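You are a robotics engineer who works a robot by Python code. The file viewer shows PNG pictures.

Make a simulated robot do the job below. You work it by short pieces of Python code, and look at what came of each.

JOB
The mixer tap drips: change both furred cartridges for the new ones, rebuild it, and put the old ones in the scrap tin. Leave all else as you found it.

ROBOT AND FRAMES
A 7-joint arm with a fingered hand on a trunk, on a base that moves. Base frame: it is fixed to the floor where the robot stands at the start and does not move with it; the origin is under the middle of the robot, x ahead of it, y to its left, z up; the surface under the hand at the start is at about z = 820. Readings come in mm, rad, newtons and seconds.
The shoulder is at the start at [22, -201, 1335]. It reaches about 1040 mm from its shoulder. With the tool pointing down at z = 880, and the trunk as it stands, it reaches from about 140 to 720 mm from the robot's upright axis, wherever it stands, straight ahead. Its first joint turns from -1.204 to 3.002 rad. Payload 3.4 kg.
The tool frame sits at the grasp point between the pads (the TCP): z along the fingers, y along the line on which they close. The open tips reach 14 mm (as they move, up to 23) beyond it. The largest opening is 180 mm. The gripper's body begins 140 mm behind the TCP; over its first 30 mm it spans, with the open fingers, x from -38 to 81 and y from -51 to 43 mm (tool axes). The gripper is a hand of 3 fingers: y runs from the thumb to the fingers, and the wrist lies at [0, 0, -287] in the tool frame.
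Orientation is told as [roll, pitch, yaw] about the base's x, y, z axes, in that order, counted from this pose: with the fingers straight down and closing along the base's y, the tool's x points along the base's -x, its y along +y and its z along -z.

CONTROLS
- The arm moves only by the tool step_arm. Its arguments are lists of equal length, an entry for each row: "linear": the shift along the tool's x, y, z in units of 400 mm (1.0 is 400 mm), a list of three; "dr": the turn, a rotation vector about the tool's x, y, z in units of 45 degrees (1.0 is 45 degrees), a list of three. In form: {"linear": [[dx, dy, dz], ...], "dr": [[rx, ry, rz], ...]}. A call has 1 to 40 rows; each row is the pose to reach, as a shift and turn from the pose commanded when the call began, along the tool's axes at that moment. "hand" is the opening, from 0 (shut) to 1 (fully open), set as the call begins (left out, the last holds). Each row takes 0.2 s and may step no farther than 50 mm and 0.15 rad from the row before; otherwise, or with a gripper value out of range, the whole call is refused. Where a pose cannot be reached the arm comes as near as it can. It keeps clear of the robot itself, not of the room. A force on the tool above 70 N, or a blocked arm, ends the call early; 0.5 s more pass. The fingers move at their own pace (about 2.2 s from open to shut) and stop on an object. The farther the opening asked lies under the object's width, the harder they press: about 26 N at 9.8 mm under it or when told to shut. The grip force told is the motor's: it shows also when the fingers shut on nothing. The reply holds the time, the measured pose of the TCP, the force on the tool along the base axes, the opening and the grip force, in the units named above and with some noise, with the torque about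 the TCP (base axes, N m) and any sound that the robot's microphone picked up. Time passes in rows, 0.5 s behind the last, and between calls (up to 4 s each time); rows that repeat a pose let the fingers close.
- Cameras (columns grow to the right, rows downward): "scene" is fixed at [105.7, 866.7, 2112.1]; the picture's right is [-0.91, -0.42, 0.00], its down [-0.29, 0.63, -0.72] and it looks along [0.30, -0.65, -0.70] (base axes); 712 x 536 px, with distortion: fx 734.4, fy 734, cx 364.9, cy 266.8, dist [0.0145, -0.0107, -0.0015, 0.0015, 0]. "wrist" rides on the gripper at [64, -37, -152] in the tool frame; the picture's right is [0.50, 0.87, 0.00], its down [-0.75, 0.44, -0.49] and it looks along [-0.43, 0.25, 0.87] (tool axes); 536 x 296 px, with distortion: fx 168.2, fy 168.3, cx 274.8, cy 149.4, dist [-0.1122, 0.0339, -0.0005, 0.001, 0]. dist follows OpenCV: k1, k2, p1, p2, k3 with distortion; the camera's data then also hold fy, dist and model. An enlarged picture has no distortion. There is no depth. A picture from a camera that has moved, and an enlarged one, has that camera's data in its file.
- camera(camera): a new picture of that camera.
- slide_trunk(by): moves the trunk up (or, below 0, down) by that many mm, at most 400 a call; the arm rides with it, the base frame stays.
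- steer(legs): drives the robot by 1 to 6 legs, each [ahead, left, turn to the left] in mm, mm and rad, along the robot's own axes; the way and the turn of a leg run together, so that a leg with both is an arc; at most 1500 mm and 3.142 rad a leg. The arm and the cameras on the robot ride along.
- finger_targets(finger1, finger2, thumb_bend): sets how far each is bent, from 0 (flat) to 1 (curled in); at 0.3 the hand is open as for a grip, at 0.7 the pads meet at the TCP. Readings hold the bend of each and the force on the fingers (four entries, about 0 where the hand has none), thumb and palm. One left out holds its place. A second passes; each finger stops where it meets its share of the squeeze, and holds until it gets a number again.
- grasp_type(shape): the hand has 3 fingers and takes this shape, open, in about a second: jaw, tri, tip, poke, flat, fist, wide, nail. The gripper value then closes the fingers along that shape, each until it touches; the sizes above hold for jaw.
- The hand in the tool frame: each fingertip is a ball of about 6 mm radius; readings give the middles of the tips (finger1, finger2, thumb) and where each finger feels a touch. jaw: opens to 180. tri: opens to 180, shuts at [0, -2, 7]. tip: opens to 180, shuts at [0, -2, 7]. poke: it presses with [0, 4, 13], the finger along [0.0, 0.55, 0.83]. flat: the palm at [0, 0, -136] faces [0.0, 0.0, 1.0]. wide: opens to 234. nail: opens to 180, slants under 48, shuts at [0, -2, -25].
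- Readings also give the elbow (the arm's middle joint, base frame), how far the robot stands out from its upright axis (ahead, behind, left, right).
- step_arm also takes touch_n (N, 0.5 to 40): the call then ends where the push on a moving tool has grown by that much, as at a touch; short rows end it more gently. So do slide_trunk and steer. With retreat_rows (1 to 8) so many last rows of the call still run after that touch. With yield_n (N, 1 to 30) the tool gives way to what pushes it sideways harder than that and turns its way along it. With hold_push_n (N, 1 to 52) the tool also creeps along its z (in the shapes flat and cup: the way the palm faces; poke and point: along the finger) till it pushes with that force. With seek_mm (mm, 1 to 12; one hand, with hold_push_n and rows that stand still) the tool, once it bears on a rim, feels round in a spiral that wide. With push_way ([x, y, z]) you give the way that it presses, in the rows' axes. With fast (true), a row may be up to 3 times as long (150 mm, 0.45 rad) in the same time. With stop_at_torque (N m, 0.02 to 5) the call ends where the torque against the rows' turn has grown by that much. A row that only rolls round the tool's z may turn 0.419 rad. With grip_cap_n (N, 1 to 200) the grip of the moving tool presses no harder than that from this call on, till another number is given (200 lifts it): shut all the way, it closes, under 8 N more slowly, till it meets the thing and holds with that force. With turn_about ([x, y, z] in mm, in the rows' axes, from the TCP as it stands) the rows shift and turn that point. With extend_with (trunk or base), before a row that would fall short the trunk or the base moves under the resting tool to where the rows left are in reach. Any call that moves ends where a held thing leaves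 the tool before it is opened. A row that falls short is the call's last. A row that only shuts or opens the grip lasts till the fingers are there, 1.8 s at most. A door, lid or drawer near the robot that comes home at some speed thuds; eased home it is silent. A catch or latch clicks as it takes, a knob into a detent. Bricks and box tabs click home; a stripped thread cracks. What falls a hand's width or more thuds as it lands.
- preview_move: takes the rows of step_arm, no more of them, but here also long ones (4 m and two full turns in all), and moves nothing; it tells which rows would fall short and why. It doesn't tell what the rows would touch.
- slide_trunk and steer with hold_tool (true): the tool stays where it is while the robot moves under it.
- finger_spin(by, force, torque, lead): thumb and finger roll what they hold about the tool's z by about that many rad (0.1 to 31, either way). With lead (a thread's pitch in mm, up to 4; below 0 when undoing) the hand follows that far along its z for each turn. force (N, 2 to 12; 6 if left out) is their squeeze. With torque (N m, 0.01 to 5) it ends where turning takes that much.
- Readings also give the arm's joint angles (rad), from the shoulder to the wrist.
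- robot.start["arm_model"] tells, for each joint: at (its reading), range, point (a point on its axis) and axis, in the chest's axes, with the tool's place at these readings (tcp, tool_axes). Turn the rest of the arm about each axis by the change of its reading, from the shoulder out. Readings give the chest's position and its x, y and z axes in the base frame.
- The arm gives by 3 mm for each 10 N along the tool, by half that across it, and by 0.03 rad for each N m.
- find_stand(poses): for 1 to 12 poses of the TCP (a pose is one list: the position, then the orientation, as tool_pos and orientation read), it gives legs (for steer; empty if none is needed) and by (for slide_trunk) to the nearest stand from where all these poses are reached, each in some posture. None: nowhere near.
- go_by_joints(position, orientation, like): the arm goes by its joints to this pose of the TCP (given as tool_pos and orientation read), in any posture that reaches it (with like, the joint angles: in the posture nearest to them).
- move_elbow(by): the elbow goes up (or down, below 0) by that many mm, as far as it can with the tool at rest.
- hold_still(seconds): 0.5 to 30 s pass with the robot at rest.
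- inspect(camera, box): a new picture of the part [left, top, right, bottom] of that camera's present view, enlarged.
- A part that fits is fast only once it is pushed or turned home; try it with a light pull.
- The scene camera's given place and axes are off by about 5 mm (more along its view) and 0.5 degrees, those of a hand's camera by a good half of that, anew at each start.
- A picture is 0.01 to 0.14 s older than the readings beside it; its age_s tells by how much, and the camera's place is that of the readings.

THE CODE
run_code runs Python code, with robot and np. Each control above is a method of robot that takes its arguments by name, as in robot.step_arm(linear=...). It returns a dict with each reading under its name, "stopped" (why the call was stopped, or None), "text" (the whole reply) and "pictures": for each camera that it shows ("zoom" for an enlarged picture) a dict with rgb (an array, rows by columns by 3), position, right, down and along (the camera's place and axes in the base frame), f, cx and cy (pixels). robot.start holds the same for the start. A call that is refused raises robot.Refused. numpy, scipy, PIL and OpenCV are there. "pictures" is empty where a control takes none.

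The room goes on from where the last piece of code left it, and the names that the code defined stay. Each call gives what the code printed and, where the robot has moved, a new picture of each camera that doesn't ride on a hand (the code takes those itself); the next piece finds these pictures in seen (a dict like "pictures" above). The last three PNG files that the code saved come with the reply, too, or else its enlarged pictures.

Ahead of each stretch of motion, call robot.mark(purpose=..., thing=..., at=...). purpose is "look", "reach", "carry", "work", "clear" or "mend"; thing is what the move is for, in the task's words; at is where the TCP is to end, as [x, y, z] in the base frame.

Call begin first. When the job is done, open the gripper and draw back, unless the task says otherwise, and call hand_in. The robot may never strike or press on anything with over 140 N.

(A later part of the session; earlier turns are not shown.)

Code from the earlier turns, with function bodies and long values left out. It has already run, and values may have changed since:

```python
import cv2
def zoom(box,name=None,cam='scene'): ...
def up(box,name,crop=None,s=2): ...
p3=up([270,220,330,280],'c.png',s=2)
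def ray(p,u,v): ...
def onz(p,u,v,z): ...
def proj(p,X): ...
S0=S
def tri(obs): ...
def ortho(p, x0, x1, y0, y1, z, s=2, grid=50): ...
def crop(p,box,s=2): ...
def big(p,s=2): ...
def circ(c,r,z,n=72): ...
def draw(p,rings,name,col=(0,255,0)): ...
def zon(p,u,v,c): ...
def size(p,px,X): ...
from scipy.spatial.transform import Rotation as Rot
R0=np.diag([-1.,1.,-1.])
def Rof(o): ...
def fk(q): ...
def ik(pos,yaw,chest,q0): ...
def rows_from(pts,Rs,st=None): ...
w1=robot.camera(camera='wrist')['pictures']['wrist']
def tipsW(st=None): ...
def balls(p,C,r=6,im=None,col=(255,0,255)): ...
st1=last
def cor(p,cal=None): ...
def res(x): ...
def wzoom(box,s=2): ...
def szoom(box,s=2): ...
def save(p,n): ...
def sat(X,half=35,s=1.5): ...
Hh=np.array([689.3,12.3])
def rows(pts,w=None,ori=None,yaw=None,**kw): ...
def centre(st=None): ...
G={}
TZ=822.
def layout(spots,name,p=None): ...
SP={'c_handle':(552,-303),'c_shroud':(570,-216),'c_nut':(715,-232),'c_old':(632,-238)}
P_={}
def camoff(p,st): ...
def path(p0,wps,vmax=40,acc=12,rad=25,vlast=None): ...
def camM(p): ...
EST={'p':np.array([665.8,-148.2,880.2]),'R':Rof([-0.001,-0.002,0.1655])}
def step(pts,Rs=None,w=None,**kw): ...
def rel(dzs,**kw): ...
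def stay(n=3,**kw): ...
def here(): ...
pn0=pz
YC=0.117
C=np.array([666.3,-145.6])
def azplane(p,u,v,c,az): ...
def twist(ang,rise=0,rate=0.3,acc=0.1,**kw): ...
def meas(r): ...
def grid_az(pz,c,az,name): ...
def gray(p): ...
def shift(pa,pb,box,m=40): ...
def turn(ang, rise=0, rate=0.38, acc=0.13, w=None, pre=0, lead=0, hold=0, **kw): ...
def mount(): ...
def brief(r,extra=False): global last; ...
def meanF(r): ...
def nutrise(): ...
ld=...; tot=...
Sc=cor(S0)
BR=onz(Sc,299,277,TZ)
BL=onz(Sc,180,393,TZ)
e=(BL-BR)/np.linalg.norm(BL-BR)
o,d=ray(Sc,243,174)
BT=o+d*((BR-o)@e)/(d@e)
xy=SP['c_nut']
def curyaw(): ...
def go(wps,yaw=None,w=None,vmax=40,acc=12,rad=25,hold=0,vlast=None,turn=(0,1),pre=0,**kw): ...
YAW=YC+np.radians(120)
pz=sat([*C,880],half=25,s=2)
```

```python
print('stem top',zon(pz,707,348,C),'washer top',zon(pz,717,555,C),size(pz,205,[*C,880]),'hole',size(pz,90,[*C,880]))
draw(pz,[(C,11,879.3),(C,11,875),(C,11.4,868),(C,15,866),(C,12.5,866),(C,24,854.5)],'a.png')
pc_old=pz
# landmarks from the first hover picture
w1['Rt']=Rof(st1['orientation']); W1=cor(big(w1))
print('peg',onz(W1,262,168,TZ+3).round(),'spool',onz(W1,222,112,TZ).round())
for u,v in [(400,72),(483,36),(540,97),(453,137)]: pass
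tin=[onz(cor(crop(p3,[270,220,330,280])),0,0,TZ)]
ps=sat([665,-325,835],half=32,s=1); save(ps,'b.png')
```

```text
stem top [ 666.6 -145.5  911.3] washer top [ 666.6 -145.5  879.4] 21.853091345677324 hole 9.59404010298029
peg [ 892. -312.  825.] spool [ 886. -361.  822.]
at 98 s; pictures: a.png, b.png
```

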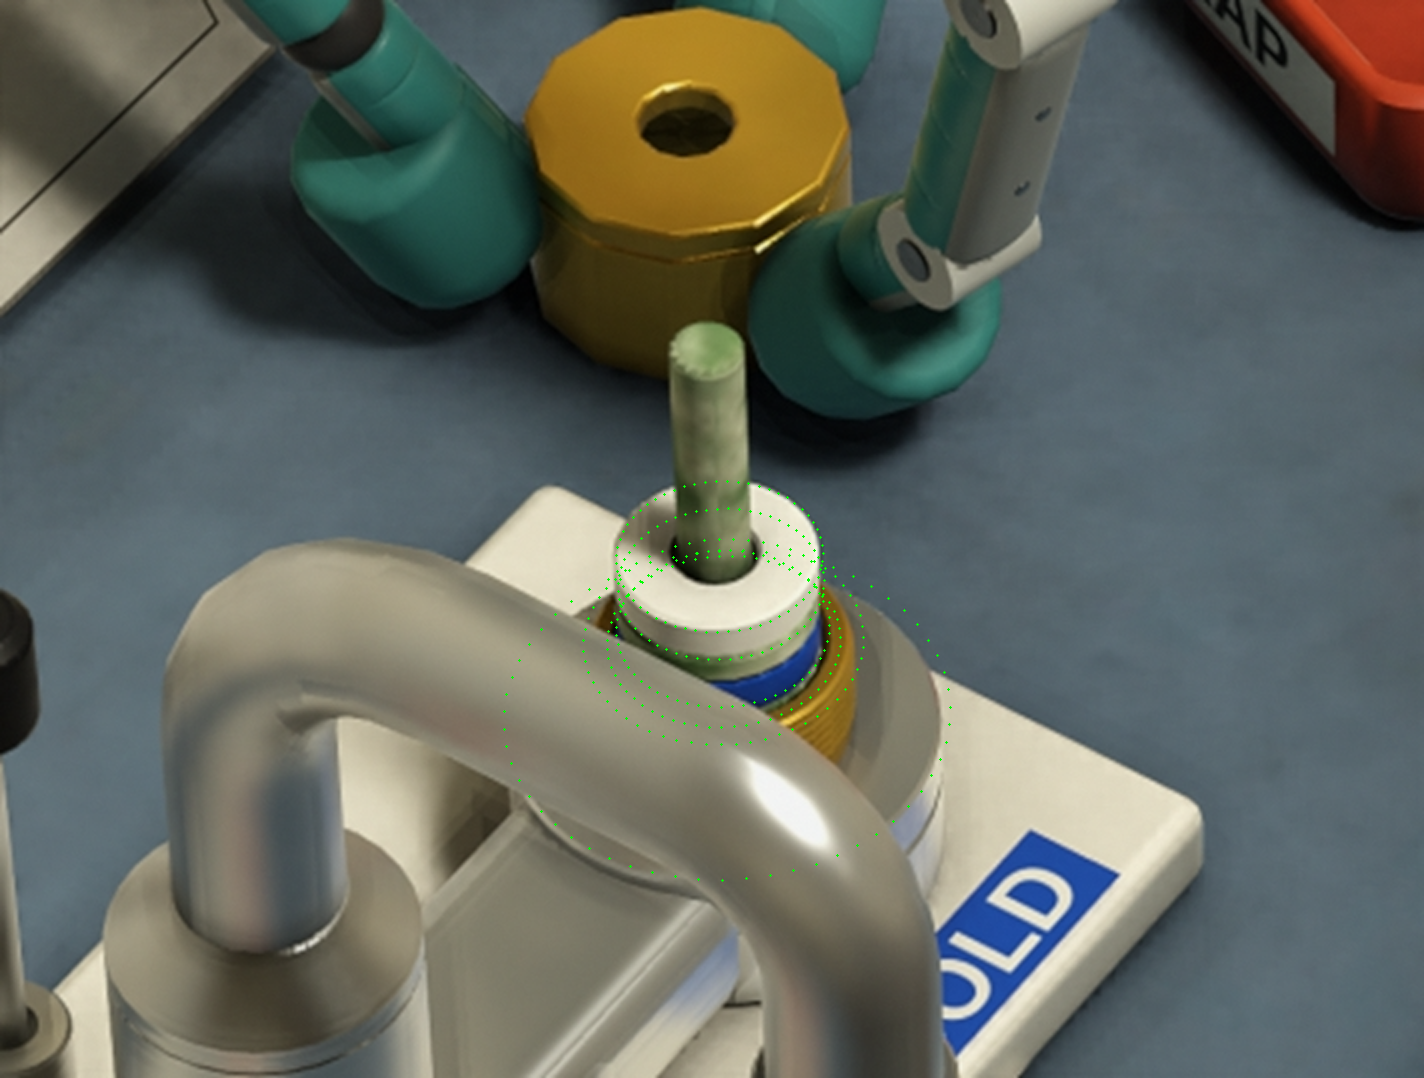

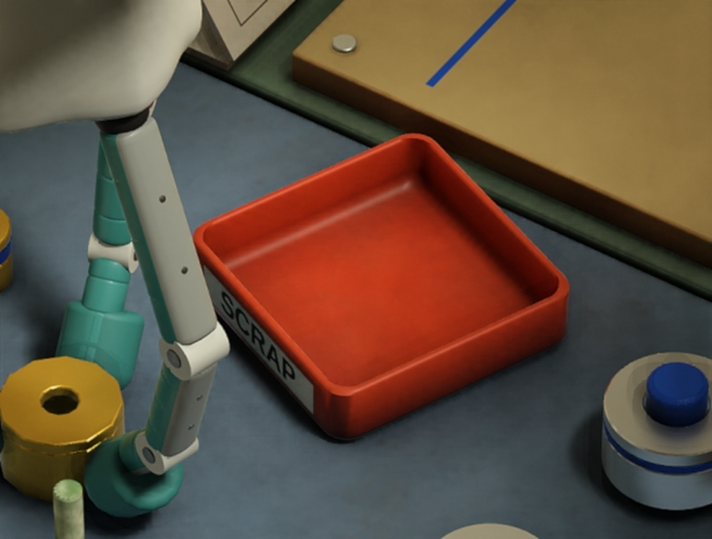

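```python
c0=onz(ps,337,444,TZ); zt=zon(ps,335,398,c0)[2]; print('tin top',zt)
TIN=np.array([onz(ps,u,v,zt)[:2] for u,v in [(335,402),(574,290),(418,128),(190,234)]]); print(TIN.round(),TIN.mean(0)); TINZ=zt
def hand_spheres(p,yaw,w):
    r0=w/2+6; out=[]
    for k,a in enumerate(np.radians([150,30,270])+yaw):
        dj=(r0+26,26) if k<2 else (r0+20,31); kn=((60 if k<2 else 64)+0.25*(w-32),76 if k<2 else 72)
        prof=[(r0,-7,6.5),(r0+8,-6,11.5),(r0+16,2,11.5)]
        for A,B in (((r0+10,6),dj),(dj,kn),(kn,(33,140))):
            for t in np.linspace(0,1,5)[1:]: prof.append((A[0]+(B[0]-A[0])*t,A[1]+(B[1]-A[1])*t,9.5))
        out+=[(p[0]+r*np.cos(a),p[1]+r*np.sin(a),p[2]+z,s) for r,z,s in prof]
    a=np.radians(210)+yaw; out+=[(p[0]+80*np.cos(a),p[1]+80*np.sin(a),p[2]+160,28),(p[0],p[1],p[2]+170,50)]
    return np.array(out)
ex=np.array([np.cos(np.radians(81.7)),np.sin(np.radians(81.7))]); ef=np.array([-ex[1],ex[0]]); M=(C+Hh)/2
OB={'c_handle':[(552.5,-302.5,21.5,850),(552.5,-302.5,9,859)],'c_shroud':[(570,-213,22.5,857)],'c_nut':[(715,-232,18.5,845)],
    'newc':[(773.8,-288.9,11.5,842),(773.8,-288.9,4,878)],'newh':[(657.3,74.1,11.5,842),(657.3,74.1,4,878)],
    'cold':[(*C,24,855),(*C,14.5,876),(*C,4,911.5)],'hot':[(*Hh,23,919),(*Hh,9,928)],
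    'spoutbase':[(*M,20,893)],'rod':[(*(M-33*ef),8,925)],'peg':[(892,-312,25,880)]}
SPT=np.array([[*(M+ef*a),z] for a,z in [(0,890),(0,900),(0,910),(0,920),(2,930),(8,939),(16,944),(25,945),(35,945),(45,945),(55,945),(65,941),(73,932),(76,920),(76,908)]])
nb=np.cross(BL-BR,BT-BR); nb/=np.linalg.norm(nb); eu=(BT-BR)/np.linalg.norm(BT-BR)
def clear(p,yaw,w,skip=(),held=None):
    S_=hand_spheres(p,yaw,w)
    if held: S_=np.r_[S_,[[p[0]+(held[0]-4)*np.cos(a),p[1]+(held[0]-4)*np.sin(a),p[2]-held[1]+4,4] for a in np.linspace(0,6.28,12)]]
    X=S_[:,:3]; rr=S_[:,3]; D={}
    for n,L in OB.items():
        if n in skip: continue
        D[n]=min((np.hypot(np.maximum(np.hypot(X[:,0]-x,X[:,1]-y)-r,0),np.maximum(X[:,2]-z,0))-rr).min() for x,y,r,z in L)
    D['spout']=(np.linalg.norm(X[:,None]-SPT,axis=2).min(1)-9.5-rr).min()
    Y=X-BR; a=np.clip(Y@e,0,423); b=np.clip(Y@eu,0,296); D['board']=(np.linalg.norm(Y-np.outer(a,e)-np.outer(b,eu),axis=1)-rr).min()
    if 'tin' not in skip:
        dd=np.array([max(0,-cv2.pointPolygonTest(TIN.astype(np.float32),(float(x),float(y)),True)) for x,y in X[:,:2]])
        D['tin']=(np.hypot(dd,np.maximum(X[:,2]-TINZ,0))-rr).min()
    return sorted([(round(float(v),1),k) for k,v in D.items()])[:3]
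def check(wps,yaw,w,skip=(),held=None,rad=25,p0=None,y0=None,turn=(0,1)):
    pts=path(EST['p'] if p0 is None else p0,wps,10,3,rad); y0=curyaw() if y0 is None else y0; best={}
    for i,p in enumerate(pts):
        t=np.clip(((i+1)/len(pts)-turn[0])/(turn[1]-turn[0]),0,1)
        for v,k in clear(p,y0+(yaw-y0)*t,w,skip,held):
            if k not in best or v<best[k][0]: best[k]=(v,p.round().tolist())
    print('check',sorted([(v[0],k,v[1]) for k,v in best.items()])[:4])
for xy in [(632,-238),(645,-222),(640,-230)]:
    print(xy,[(y,clear([*xy,851],np.radians(y),32)[0]) for y in (126.7,96.7,66.7,36.7)])
print('newc',[(y,clear([773.8,-288.9,874],np.radians(y),24,skip=['newc'])[0]) for y in (126.7,106.7,96.7,76.7,66.7,36.7)])
print('cold',[(y,clear([*C,907],np.radians(y),24,skip=['cold'])[0]) for y in (126.7,106.7,96.7,76.7,66.7,36.7)])
```

```text
tin top 841.1
[[ 645. -268.]
 [ 601. -340.]
 [ 672. -384.]
 [ 714. -313.]] [ 658.24136411 -326.2701344 ]
(632, -238) [(126.7, (-5.1, 'c_shroud')), (96.7, (5.7, 'c_shroud')), (66.7, (11.9, 'tin')), (36.7, (-2.9, 'tin'))]
(645, -222) [(126.7, (3.6, 'tin')), (96.7, (7.1, 'c_nut')), (66.7, (7.3, 'c_nut')), (36.7, (5.6, 'c_shroud'))]
(640, -230) [(126.7, (-2.2, 'tin')), (96.7, (8.9, 'tin')), (66.7, (13.5, 'c_nut')), (36.7, (4.7, 'c_shroud'))]
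newc [(126.7, (4.9, 'board')), (106.7, (7.7, 'board')), (96.7, (15.3, 'board')), (76.7, (23.4, 'board')), (66.7, (19.4, 'board')), (36.7, (7.4, 'board'))]
cold [(126.7, (32.2, 'spoutbase')), (106.7, (33.3, 'spout')), (96.7, (26.6, 'spout')), (76.7, (17.2, 'spout')), (66.7, (14.7, 'spout')), (36.7, (20.5, 'spoutbase'))]
at 98 s; pictures: none, as the robot has not moved
```

```python
SP['c_old']=(640,-230); C=np.array([666.5,-145.5])
YAW=np.radians(66.7)
wps=[[*here(),925],[*C,950],[*C,906]]
check(wps,YAW,45,rad=[35,16],turn=(0.2,0.9),skip=['c_nut'])
robot.mark(purpose='clear',thing='cold nut',at=[*here(),880])
r=stay(1,w=45)
robot.mark(purpose='reach',thing='old cold cartridge',at=[*C,906])
r=go(wps,rad=[35,16],turn=(0.2,0.9))
r=stay(5,w=0,grip_cap_n=18)
print(centre()); G['c_old']=dict(last)
save(sat([*C,895]),'a.png'); w_co=wzoom([240,85,320,160]); save(w_co,'b.png')
```

```text
check [(6.0, 'spout', [666.0, -146.0, 907.0]), (10.3, 'cold', [688.0, -184.0, 939.0]), (12.2, 'spoutbase', [666.0, -146.0, 906.0]), (22.9, 'tin', [715.0, -232.0, 842.0])]
t 98.8 pos [715.0, -231.9, 840.7] ori [0.001, 0.002, 2.207] | cam [ 716.14 -230.53  839.87] F [-0.8, 0.0, -0.2] T [-0.01, -0.04, -0.01] w 44.6 g 0.0
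    mean force: [0.07, 0.12, 0.55]
    tips [[24.6, 13.9, 7.0], [-24.2, 14.2, 7.1], [-0.4, -26.3, 6.7]] ff [0.0, 0.0, 0.0, 0.0, 0.0, 0.0]
    est [ 715.2 -231.7  840.2]
t 101.9 pos [666.1, -145.3, 905.8] ori [-0.004, -0.002, 1.164] | cam [ 666.65 -145.62  905.67] F [0.3, 0.6, 0.2] T [0.0, 0.04, -0.01] w 45.6 g 0.0
    tips [[25.6, 14.1, 7.1], [-24.9, 15.1, 6.7], [0.2, -27.8, 7.5]] ff [0.1, 0.1, 0.1, 0.0, 0.0, 0.0]
    est [ 666.5 -145.5  905.9]
t 104.8 pos [668.9, -145.4, 905.6] ori [-0.007, -0.004, 1.163] | cam [ 668.4  -146.69  906.69] F [4.2, -1.1, 0.2] T [-0.03, 0.02, -0.02] w 1.7 g 17.7
    mean force: [0.94, -0.23, -0.06]
    tips [[5.7, 0.1, 5.6], [-3.5, 0.3, 6.1], [-0.1, 0.2, 4.1]] ff [0.0, 0.0, 0.0, 0.0, 0.0, 0.1]
    est [ 667.  -145.7  906. ]
(array([-23.65, 135.24]), 1482.2, 900.3)
at 105 s; pictures: scene, a.png, b.png
```

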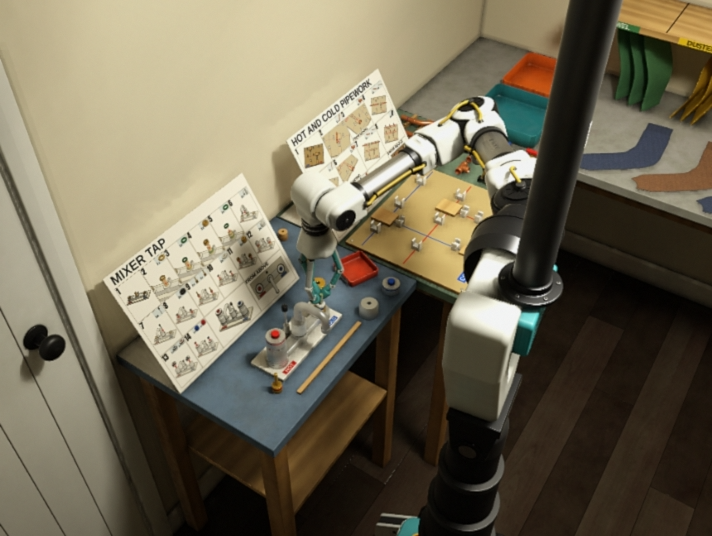

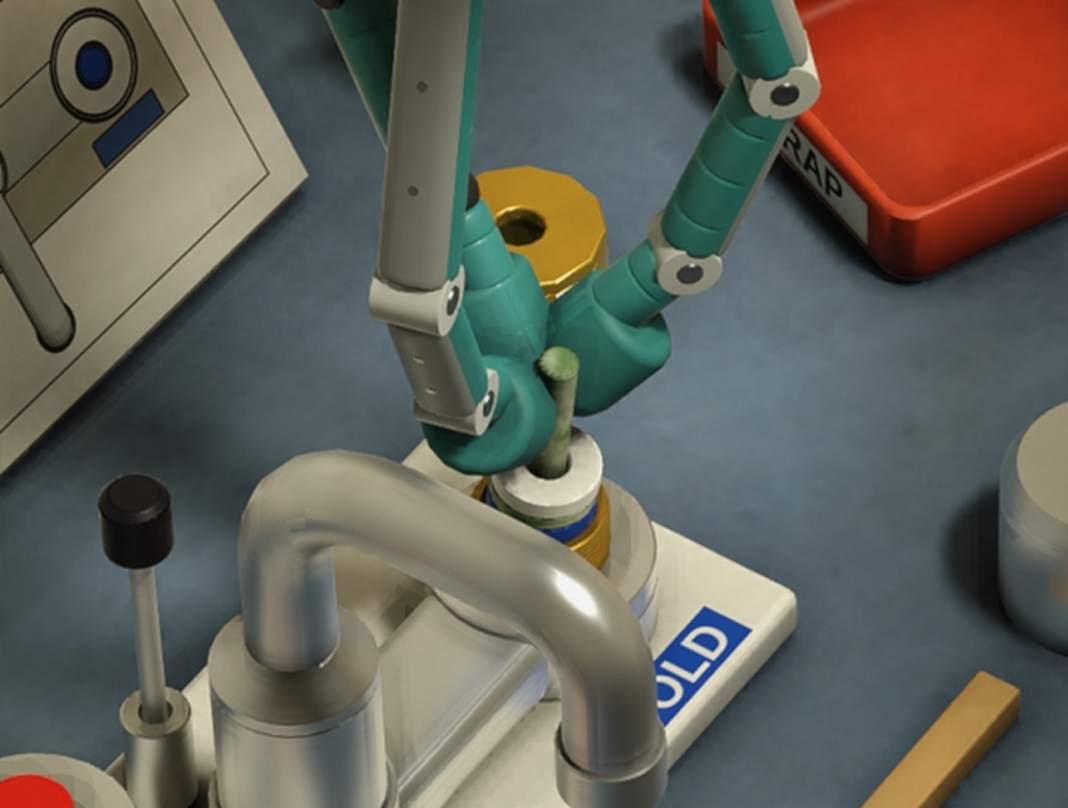

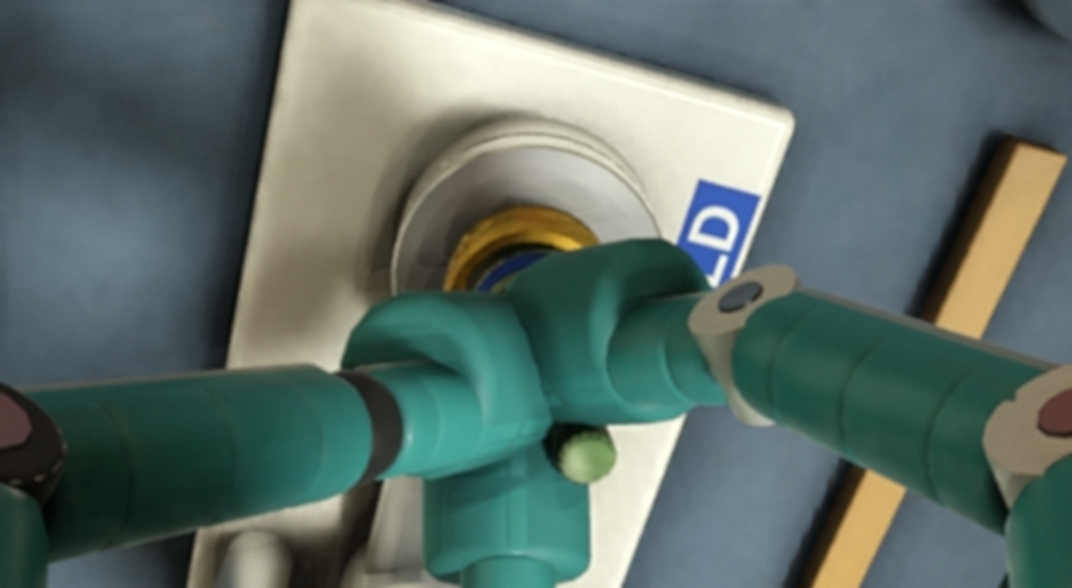

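```python
robot.mark(purpose='mend',thing='old cold cartridge',at=[*C,880.5])
EST['p'][:2]=[666.5,-145.5]
print(clear([*C,880],np.radians(66.7),33,skip=['cold']),clear([*C,880],np.radians(36.7),33,skip=['cold']),clear([*C,880],np.radians(96.7),33,skip=['cold']),clear([*C,880],np.radians(106.7),33,skip=['cold']))
r=stay(2,w=33)
save(sat([*C,885],half=25,s=2),'a.png'); w_co=wzoom([240,85,320,160]); save(w_co,'b.png')
```

```text
[(5.3, 'spout'), (10.4, 'spoutbase'), (37.0, 'rod')] [(10.5, 'spoutbase'), (12.7, 'spout'), (16.2, 'rod')] [(19.7, 'spout'), (27.5, 'spoutbase'), (50.3, 'rod')] [(27.6, 'spout'), (34.0, 'spoutbase'), (42.1, 'rod')]
t 106.0 pos [666.0, -146.0, 906.2] ori [-0.002, -0.003, 1.164] | cam [ 665.33 -144.45  906.7 ] F [0.0, 0.1, 0.3] T [0.0, -0.01, -0.01] w 32.0 g 0.0
    mean force: [1.23, -0.17, -0.01]
    tips [[19.8, 10.9, 8.3], [-20.0, 11.1, 7.4], [-0.4, -21.9, 5.6]] ff [0.0, 0.0, 0.0, 0.0, 0.1, 0.1]
    est [ 666.2 -145.4  906.2]
at 106 s; pictures: scene, a.png, b.png
```

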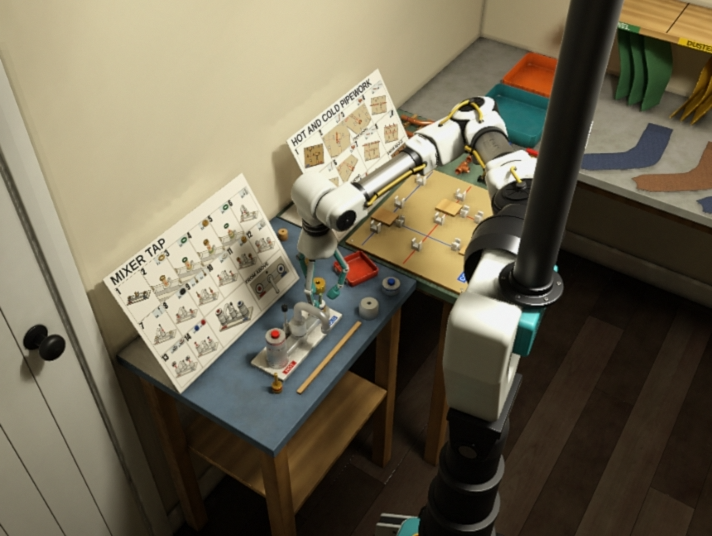

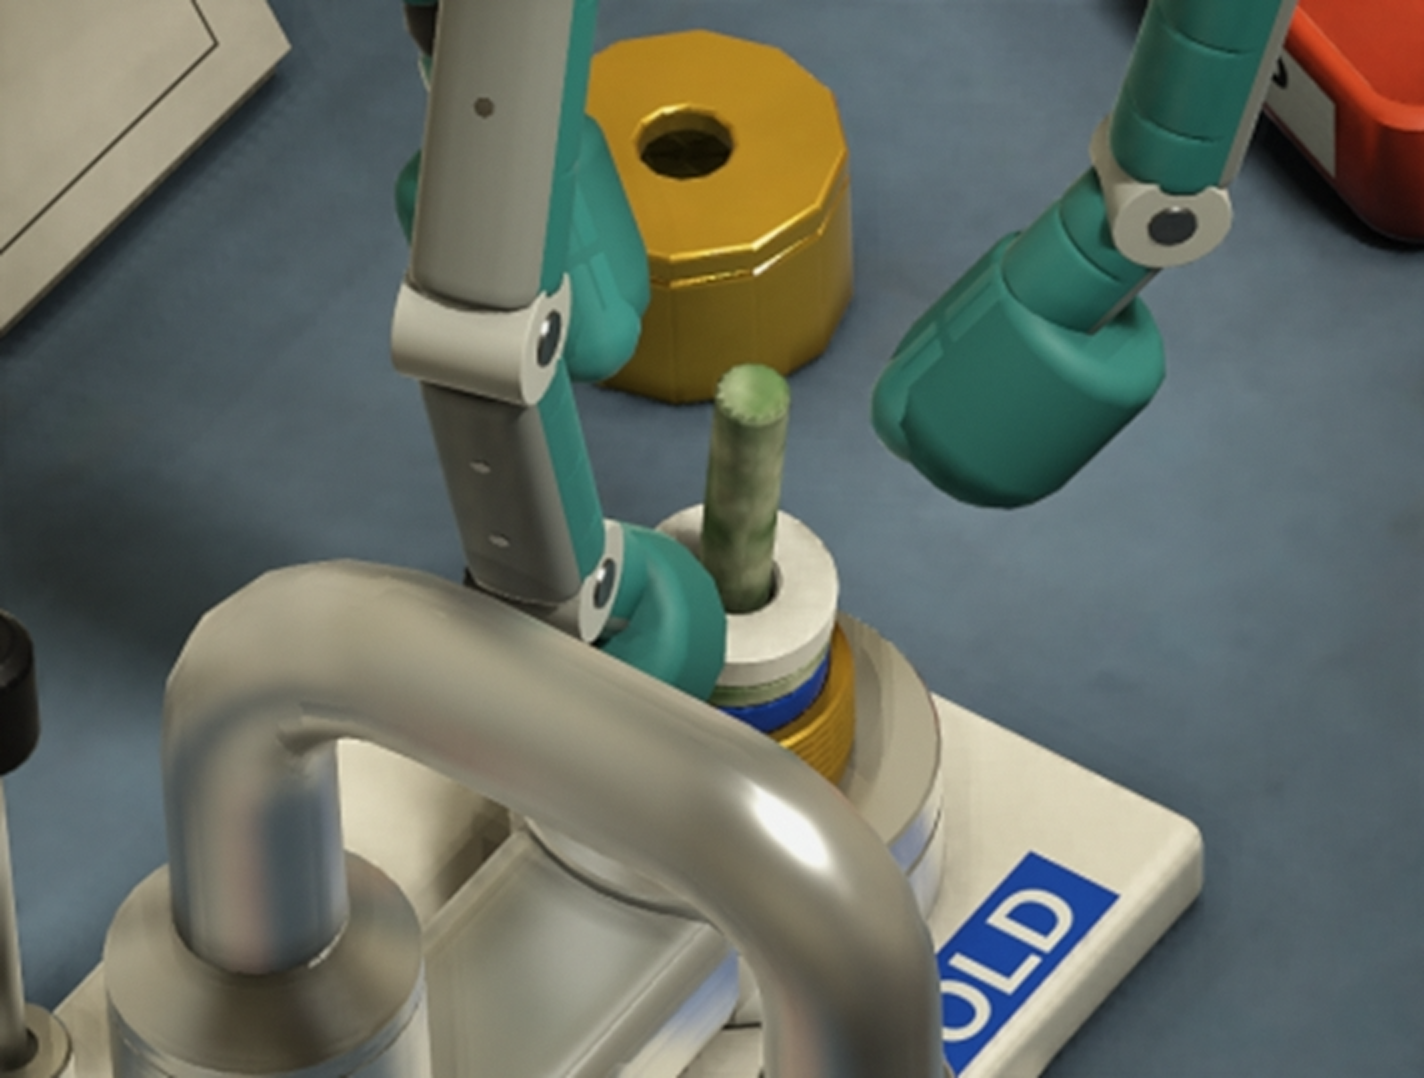

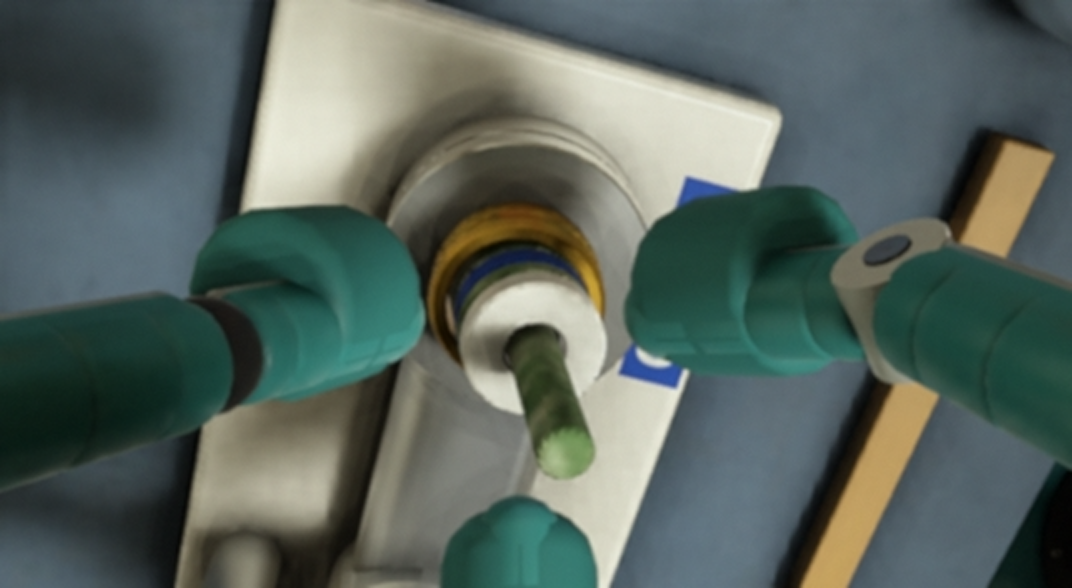

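```python
YAW=np.radians(96.7)
r=go([[*C,880.5]],vmax=12,acc=6)
r=stay(4,w=0,grip_cap_n=14)
print(centre()); G['c_old']=dict(last)
w_co=wzoom([240,95,320,170]); save(w_co,'a.png')
robot.mark(purpose='work',thing='old cold cartridge',at=[*C,897])
r=rel([1.5,3.5,6,9,13,17],touch_n=15)
save(sat([*C,885],half=25,s=2),'c.png'); save(wzoom([240,95,320,170]),'b.png')
```

```text
t 108.0 pos [667.1, -146.0, 880.3] ori [0.003, -0.006, 1.685] | cam [ 666.36 -146.04  880.49] F [0.6, 0.3, -0.3] T [-0.04, 0.01, -0.01] w 32.2 g 0.0
    tips [[19.8, 10.9, 8.3], [-20.0, 11.1, 7.4], [-0.4, -21.9, 5.6]] ff [0.1, 0.0, 0.0, 0.1, 0.1, 0.0]
    est [ 666.6 -145.7  880.5]
t 109.7 pos [667.1, -145.6, 880.6] ori [0.003, -0.006, 1.684] | cam [ 666.37 -145.7   880.85] F [0.9, -1.8, 3.3] T [0.01, 0.04, -0.01] w 17.5 g 13.9
    mean force: [0.8, -0.62, 1.22]
    touch: [[8.4, 5.2, 7.5], [-10.7, 6.1, 6.8], [-0.3, -8.5, 6.7]]
    tips [[11.9, 6.9, 6.5], [-12.8, 7.2, 6.5], [-0.6, -13.1, 6.1]] ff [14.3, 12.6, 0.1, 0.1, 14.2, 0.0]
    est [ 666.6 -145.6  880.2]
(array([ 666.26, -145.13]), 15.7, 874.2)
t 111.6 pos [666.8, -143.8, 896.8] ori [0.003, -0.006, 1.685] | cam [ 665.89 -144.67  897.24] F [-0.1, -0.6, -0.5] T [0.01, -0.03, 0.0] w 17.0 g 13.6
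    touch: [[8.4, 5.1, 6.8], [-9.9, 5.8, 6.6], [0.1, -8.7, 7.1]]
    tips [[11.9, 6.9, 6.5], [-12.9, 8.0, 5.5], [0.0, -12.2, 6.4]] ff [12.2, 10.5, 0.0, 0.0, 10.3, 0.1]
    est [ 666.5 -145.1  897.1]
at 112 s; pictures: scene, a.png, c.png, b.png
```

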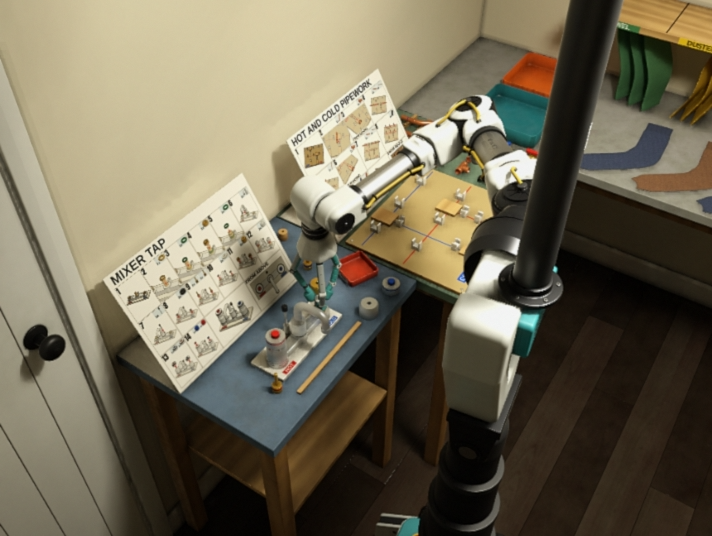

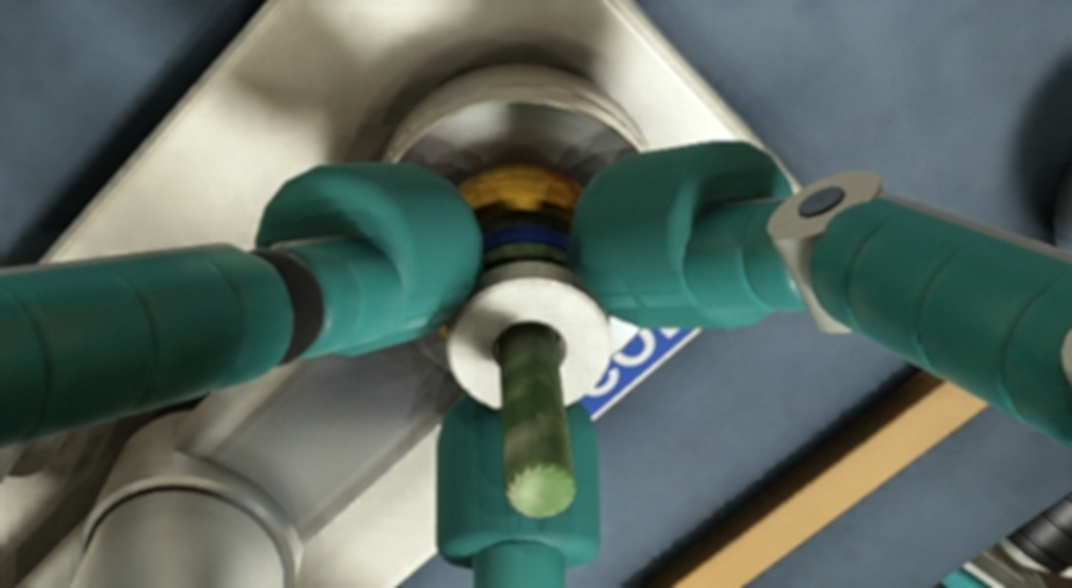

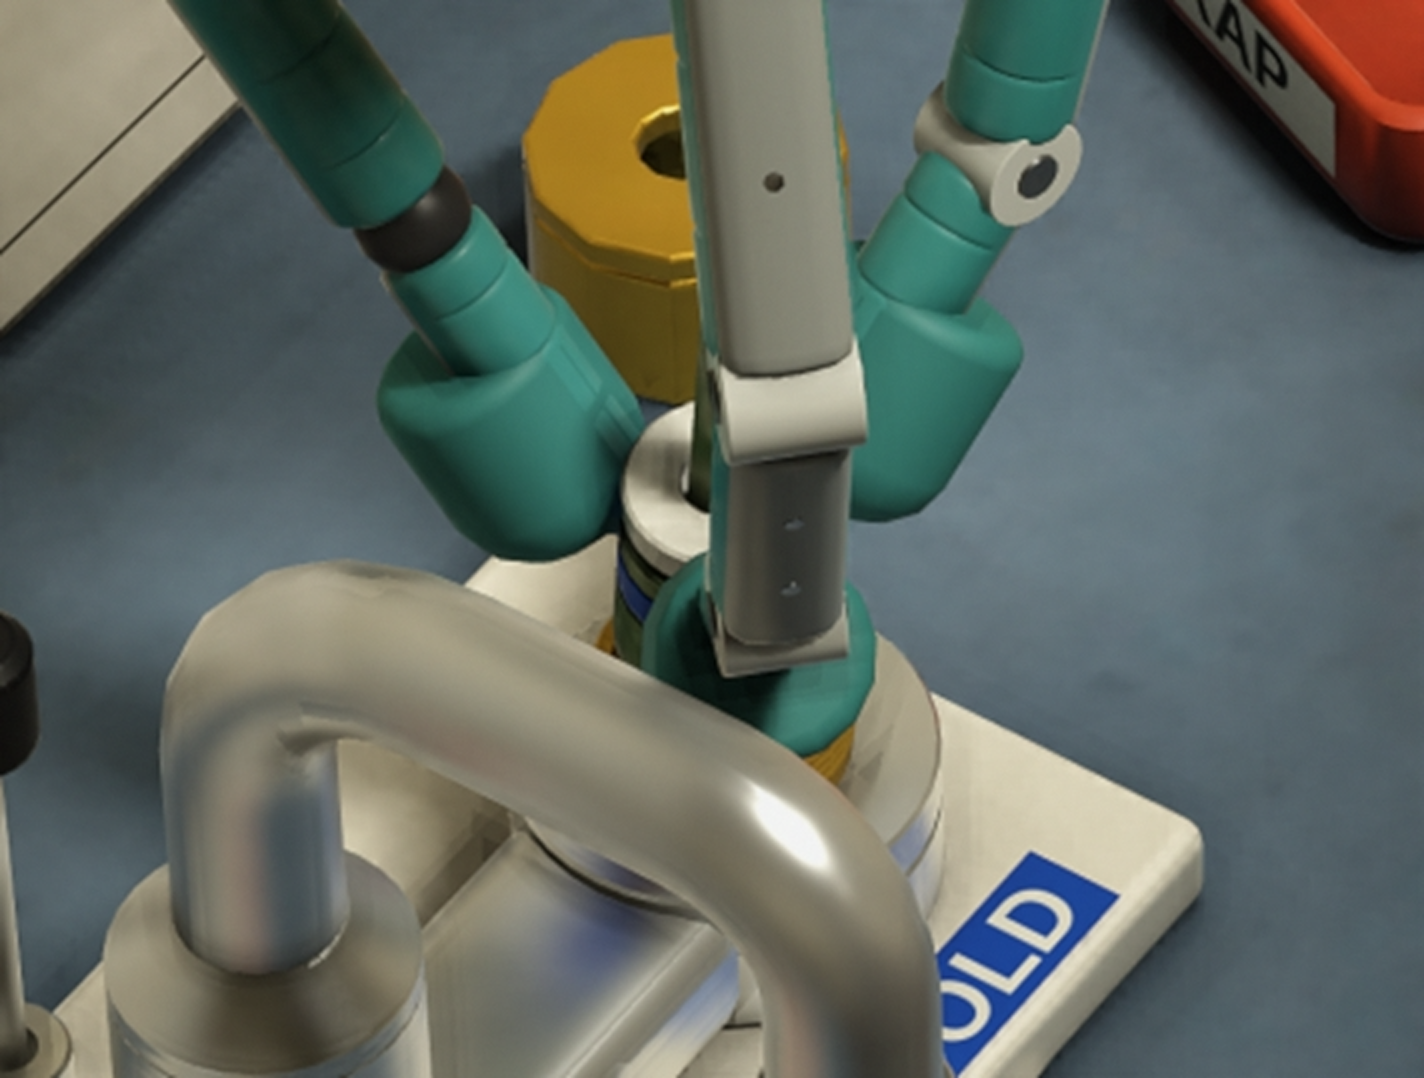

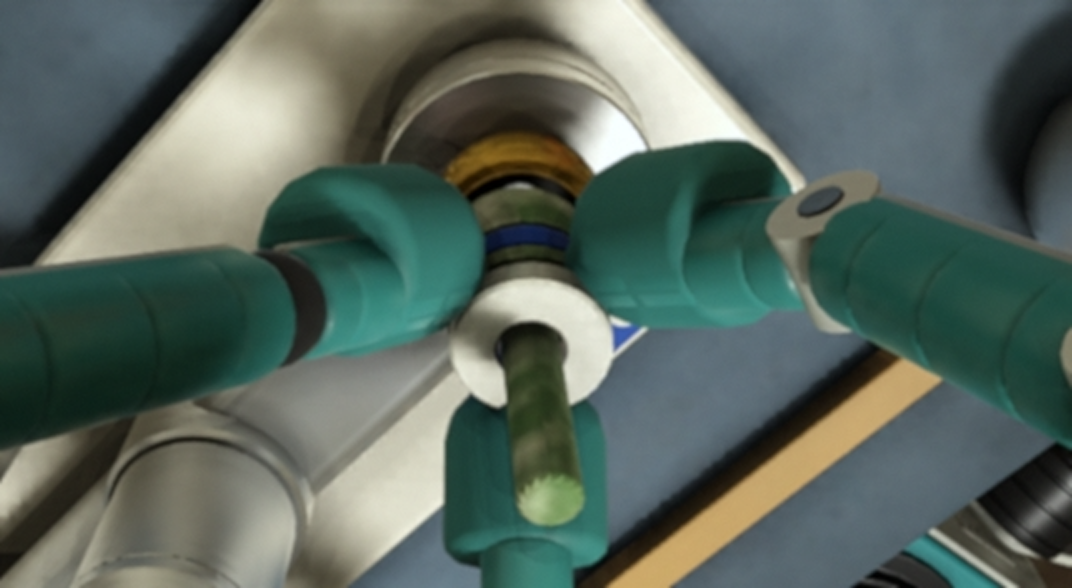

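```python
OB['cold']=[(*C,24,855),(*C,14.5,866)]
xy=SP['c_old']; YAW=np.radians(76.7)
wps=[[*here(),910],[*xy,900],[*xy,857]]
check(wps,YAW,18,rad=[10,30],held=(11.5,26),turn=(0.3,1)); print(clear([*xy,846],YAW,32))
robot.mark(purpose='carry',thing='old cold cartridge',at=[*xy,847])
r=go(wps,rad=[10,30],vmax=30,turn=(0.3,1))
r=go([[*xy,840]],vmax=3.5,acc=4,touch_n=3)
P_['c_old']=dict(last)
save(wzoom([240,95,320,170]),'a.png')
pz=sat([*C,865],half=20,s=2); save(pz,'b.png')
```

```text
check [(6.6, 'cold', [667.0, -145.0, 899.0]), (18.6, 'c_nut', [640.0, -230.0, 857.0]), (19.9, 'tin', [640.0, -230.0, 858.0]), (26.0, 'spout', [667.0, -145.0, 899.0])]
[(8.8, 'c_nut'), (19.0, 'tin'), (25.4, 'cold')]
t 113.8 pos [638.3, -230.4, 857.3] ori [0.003, 0.003, 1.34] | cam [ 638.05 -230.84  856.83] F [-0.3, 0.3, -0.4] T [0.02, 0.0, 0.02] w 17.3 g 9.8
    touch: [[9.5, 5.0, 7.4], [-9.9, 7.6, 6.4], [-0.4, -8.8, 6.6]]
    tips [[11.9, 6.9, 6.5], [-12.9, 8.0, 5.5], [0.1, -12.7, 5.8]] ff [10.5, 9.4, 0.0, 0.0, 8.5, 0.0]
    est [ 639.4 -230.2  857. ]
t 115.4 pos [639.5, -231.1, 848.5] ori [0.001, 0.003, 1.34] | cam [ 639.76 -230.59  848.74] F [0.0, 0.2, -1.0] T [-0.01, 0.01, 0.01] w 17.3 g 11.8
    touch: [[8.6, 4.6, 6.9], [-10.4, 5.8, 6.1], [0.1, -9.4, 7.1]]
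    stopped in row 6: the force on the tool changed by as much as was asked; the commanded pose now lies on the row's line, as far along as the tool got
    tips [[11.9, 6.9, 6.5], [-11.8, 6.9, 5.9], [-0.7, -12.6, 7.3]] ff [12.1, 11.5, 0.0, 0.1, 9.8, 0.0]
    est [ 639.7 -230.4  848.6]
at 115 s; pictures: scene, a.png, b.png
```

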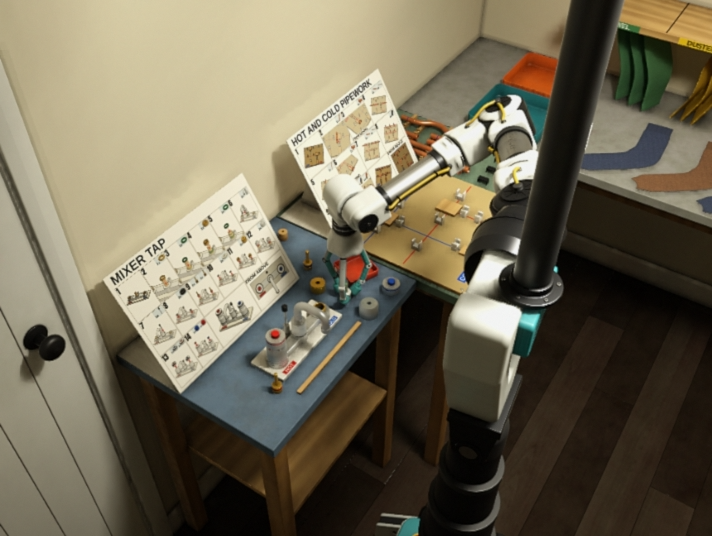

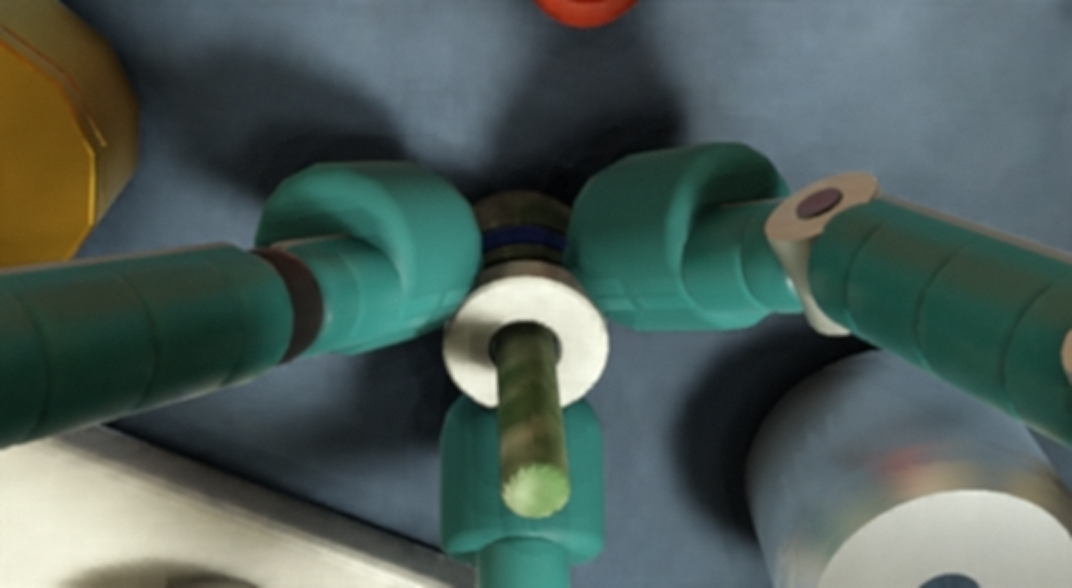

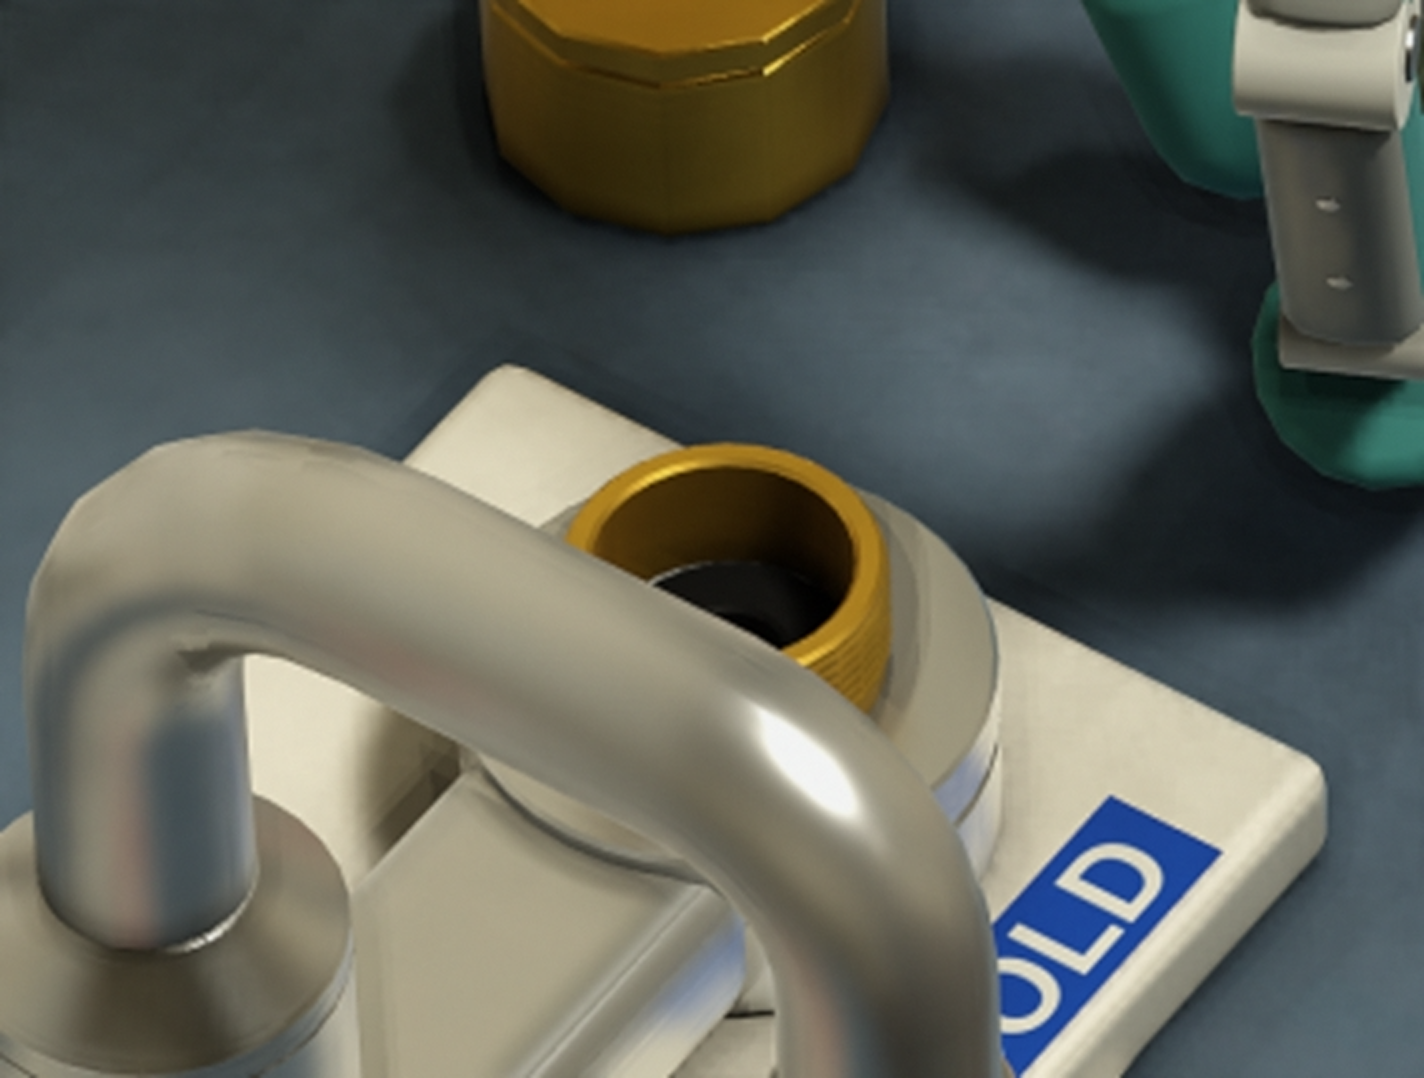

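```python
print('collar',zon(pz,727,561,C),size(pz,260,[*C,865]),size(pz,324,[*C,865])); p_bore=pz
OB['c_old']=[(640,-230,11.5,846),(640,-230,4,878)]
NC=np.array([773.8,-288.9])
wps=[[*here(),912],[*NC,912],[*NC,846]]
check(wps,YAW,34,rad=[16,16],skip=[])
robot.mark(purpose='clear',thing='old cold cartridge',at=[*here(),900])
r=stay(1,w=34)
robot.mark(purpose='reach',thing='new cold cartridge',at=[*NC,846])
r=go(wps,rad=[16,16])
wv=wzoom([240,95,320,170]); save(wv,'a.png'); ps=sat([*NC,850],half=25,s=2); save(ps,'b.png')
```

```text
collar [ 666.3 -145.6  865.5] 22.310584056880927 27.80242013242085
check [(4.8, 'c_old', [640.0, -230.0, 850.0]), (5.0, 'newc', [774.0, -289.0, 847.0]), (9.3, 'c_nut', [640.0, -230.0, 850.0]), (10.8, 'board', [774.0, -289.0, 846.0])]
t 116.6 pos [639.2, -230.3, 848.6] ori [0.001, 0.003, 1.34] | cam [ 640.14 -230.55  848.9 ] F [-0.7, -0.1, -0.9] T [0.0, 0.02, 0.0] w 32.5 g 0.0
    mean force: [-0.08, 0.01, -0.11]
    tips [[20.3, 10.9, 7.2], [-19.8, 12.3, 8.0], [0.1, -23.2, 8.4]] ff [0.1, 0.0, 0.0, 0.1, 0.0, 0.1]
    est [ 639.7 -230.4  848.7]
t 119.7 pos [775.9, -290.1, 846.0] ori [0.001, 0.001, 1.341] | cam [ 774.32 -289.69  845.33] F [-0.3, -0.4, 0.0] T [0.01, -0.01, 0.0] w 32.7 g 0.2
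    tips [[20.3, 10.9, 7.2], [-19.8, 12.3, 8.0], [0.1, -23.2, 8.4]] ff [0.0, 0.0, 0.0, 0.0, 0.0, 0.0]
    est [ 774.3 -289.2  845.9]
at 120 s; pictures: scene, a.png, b.png
```

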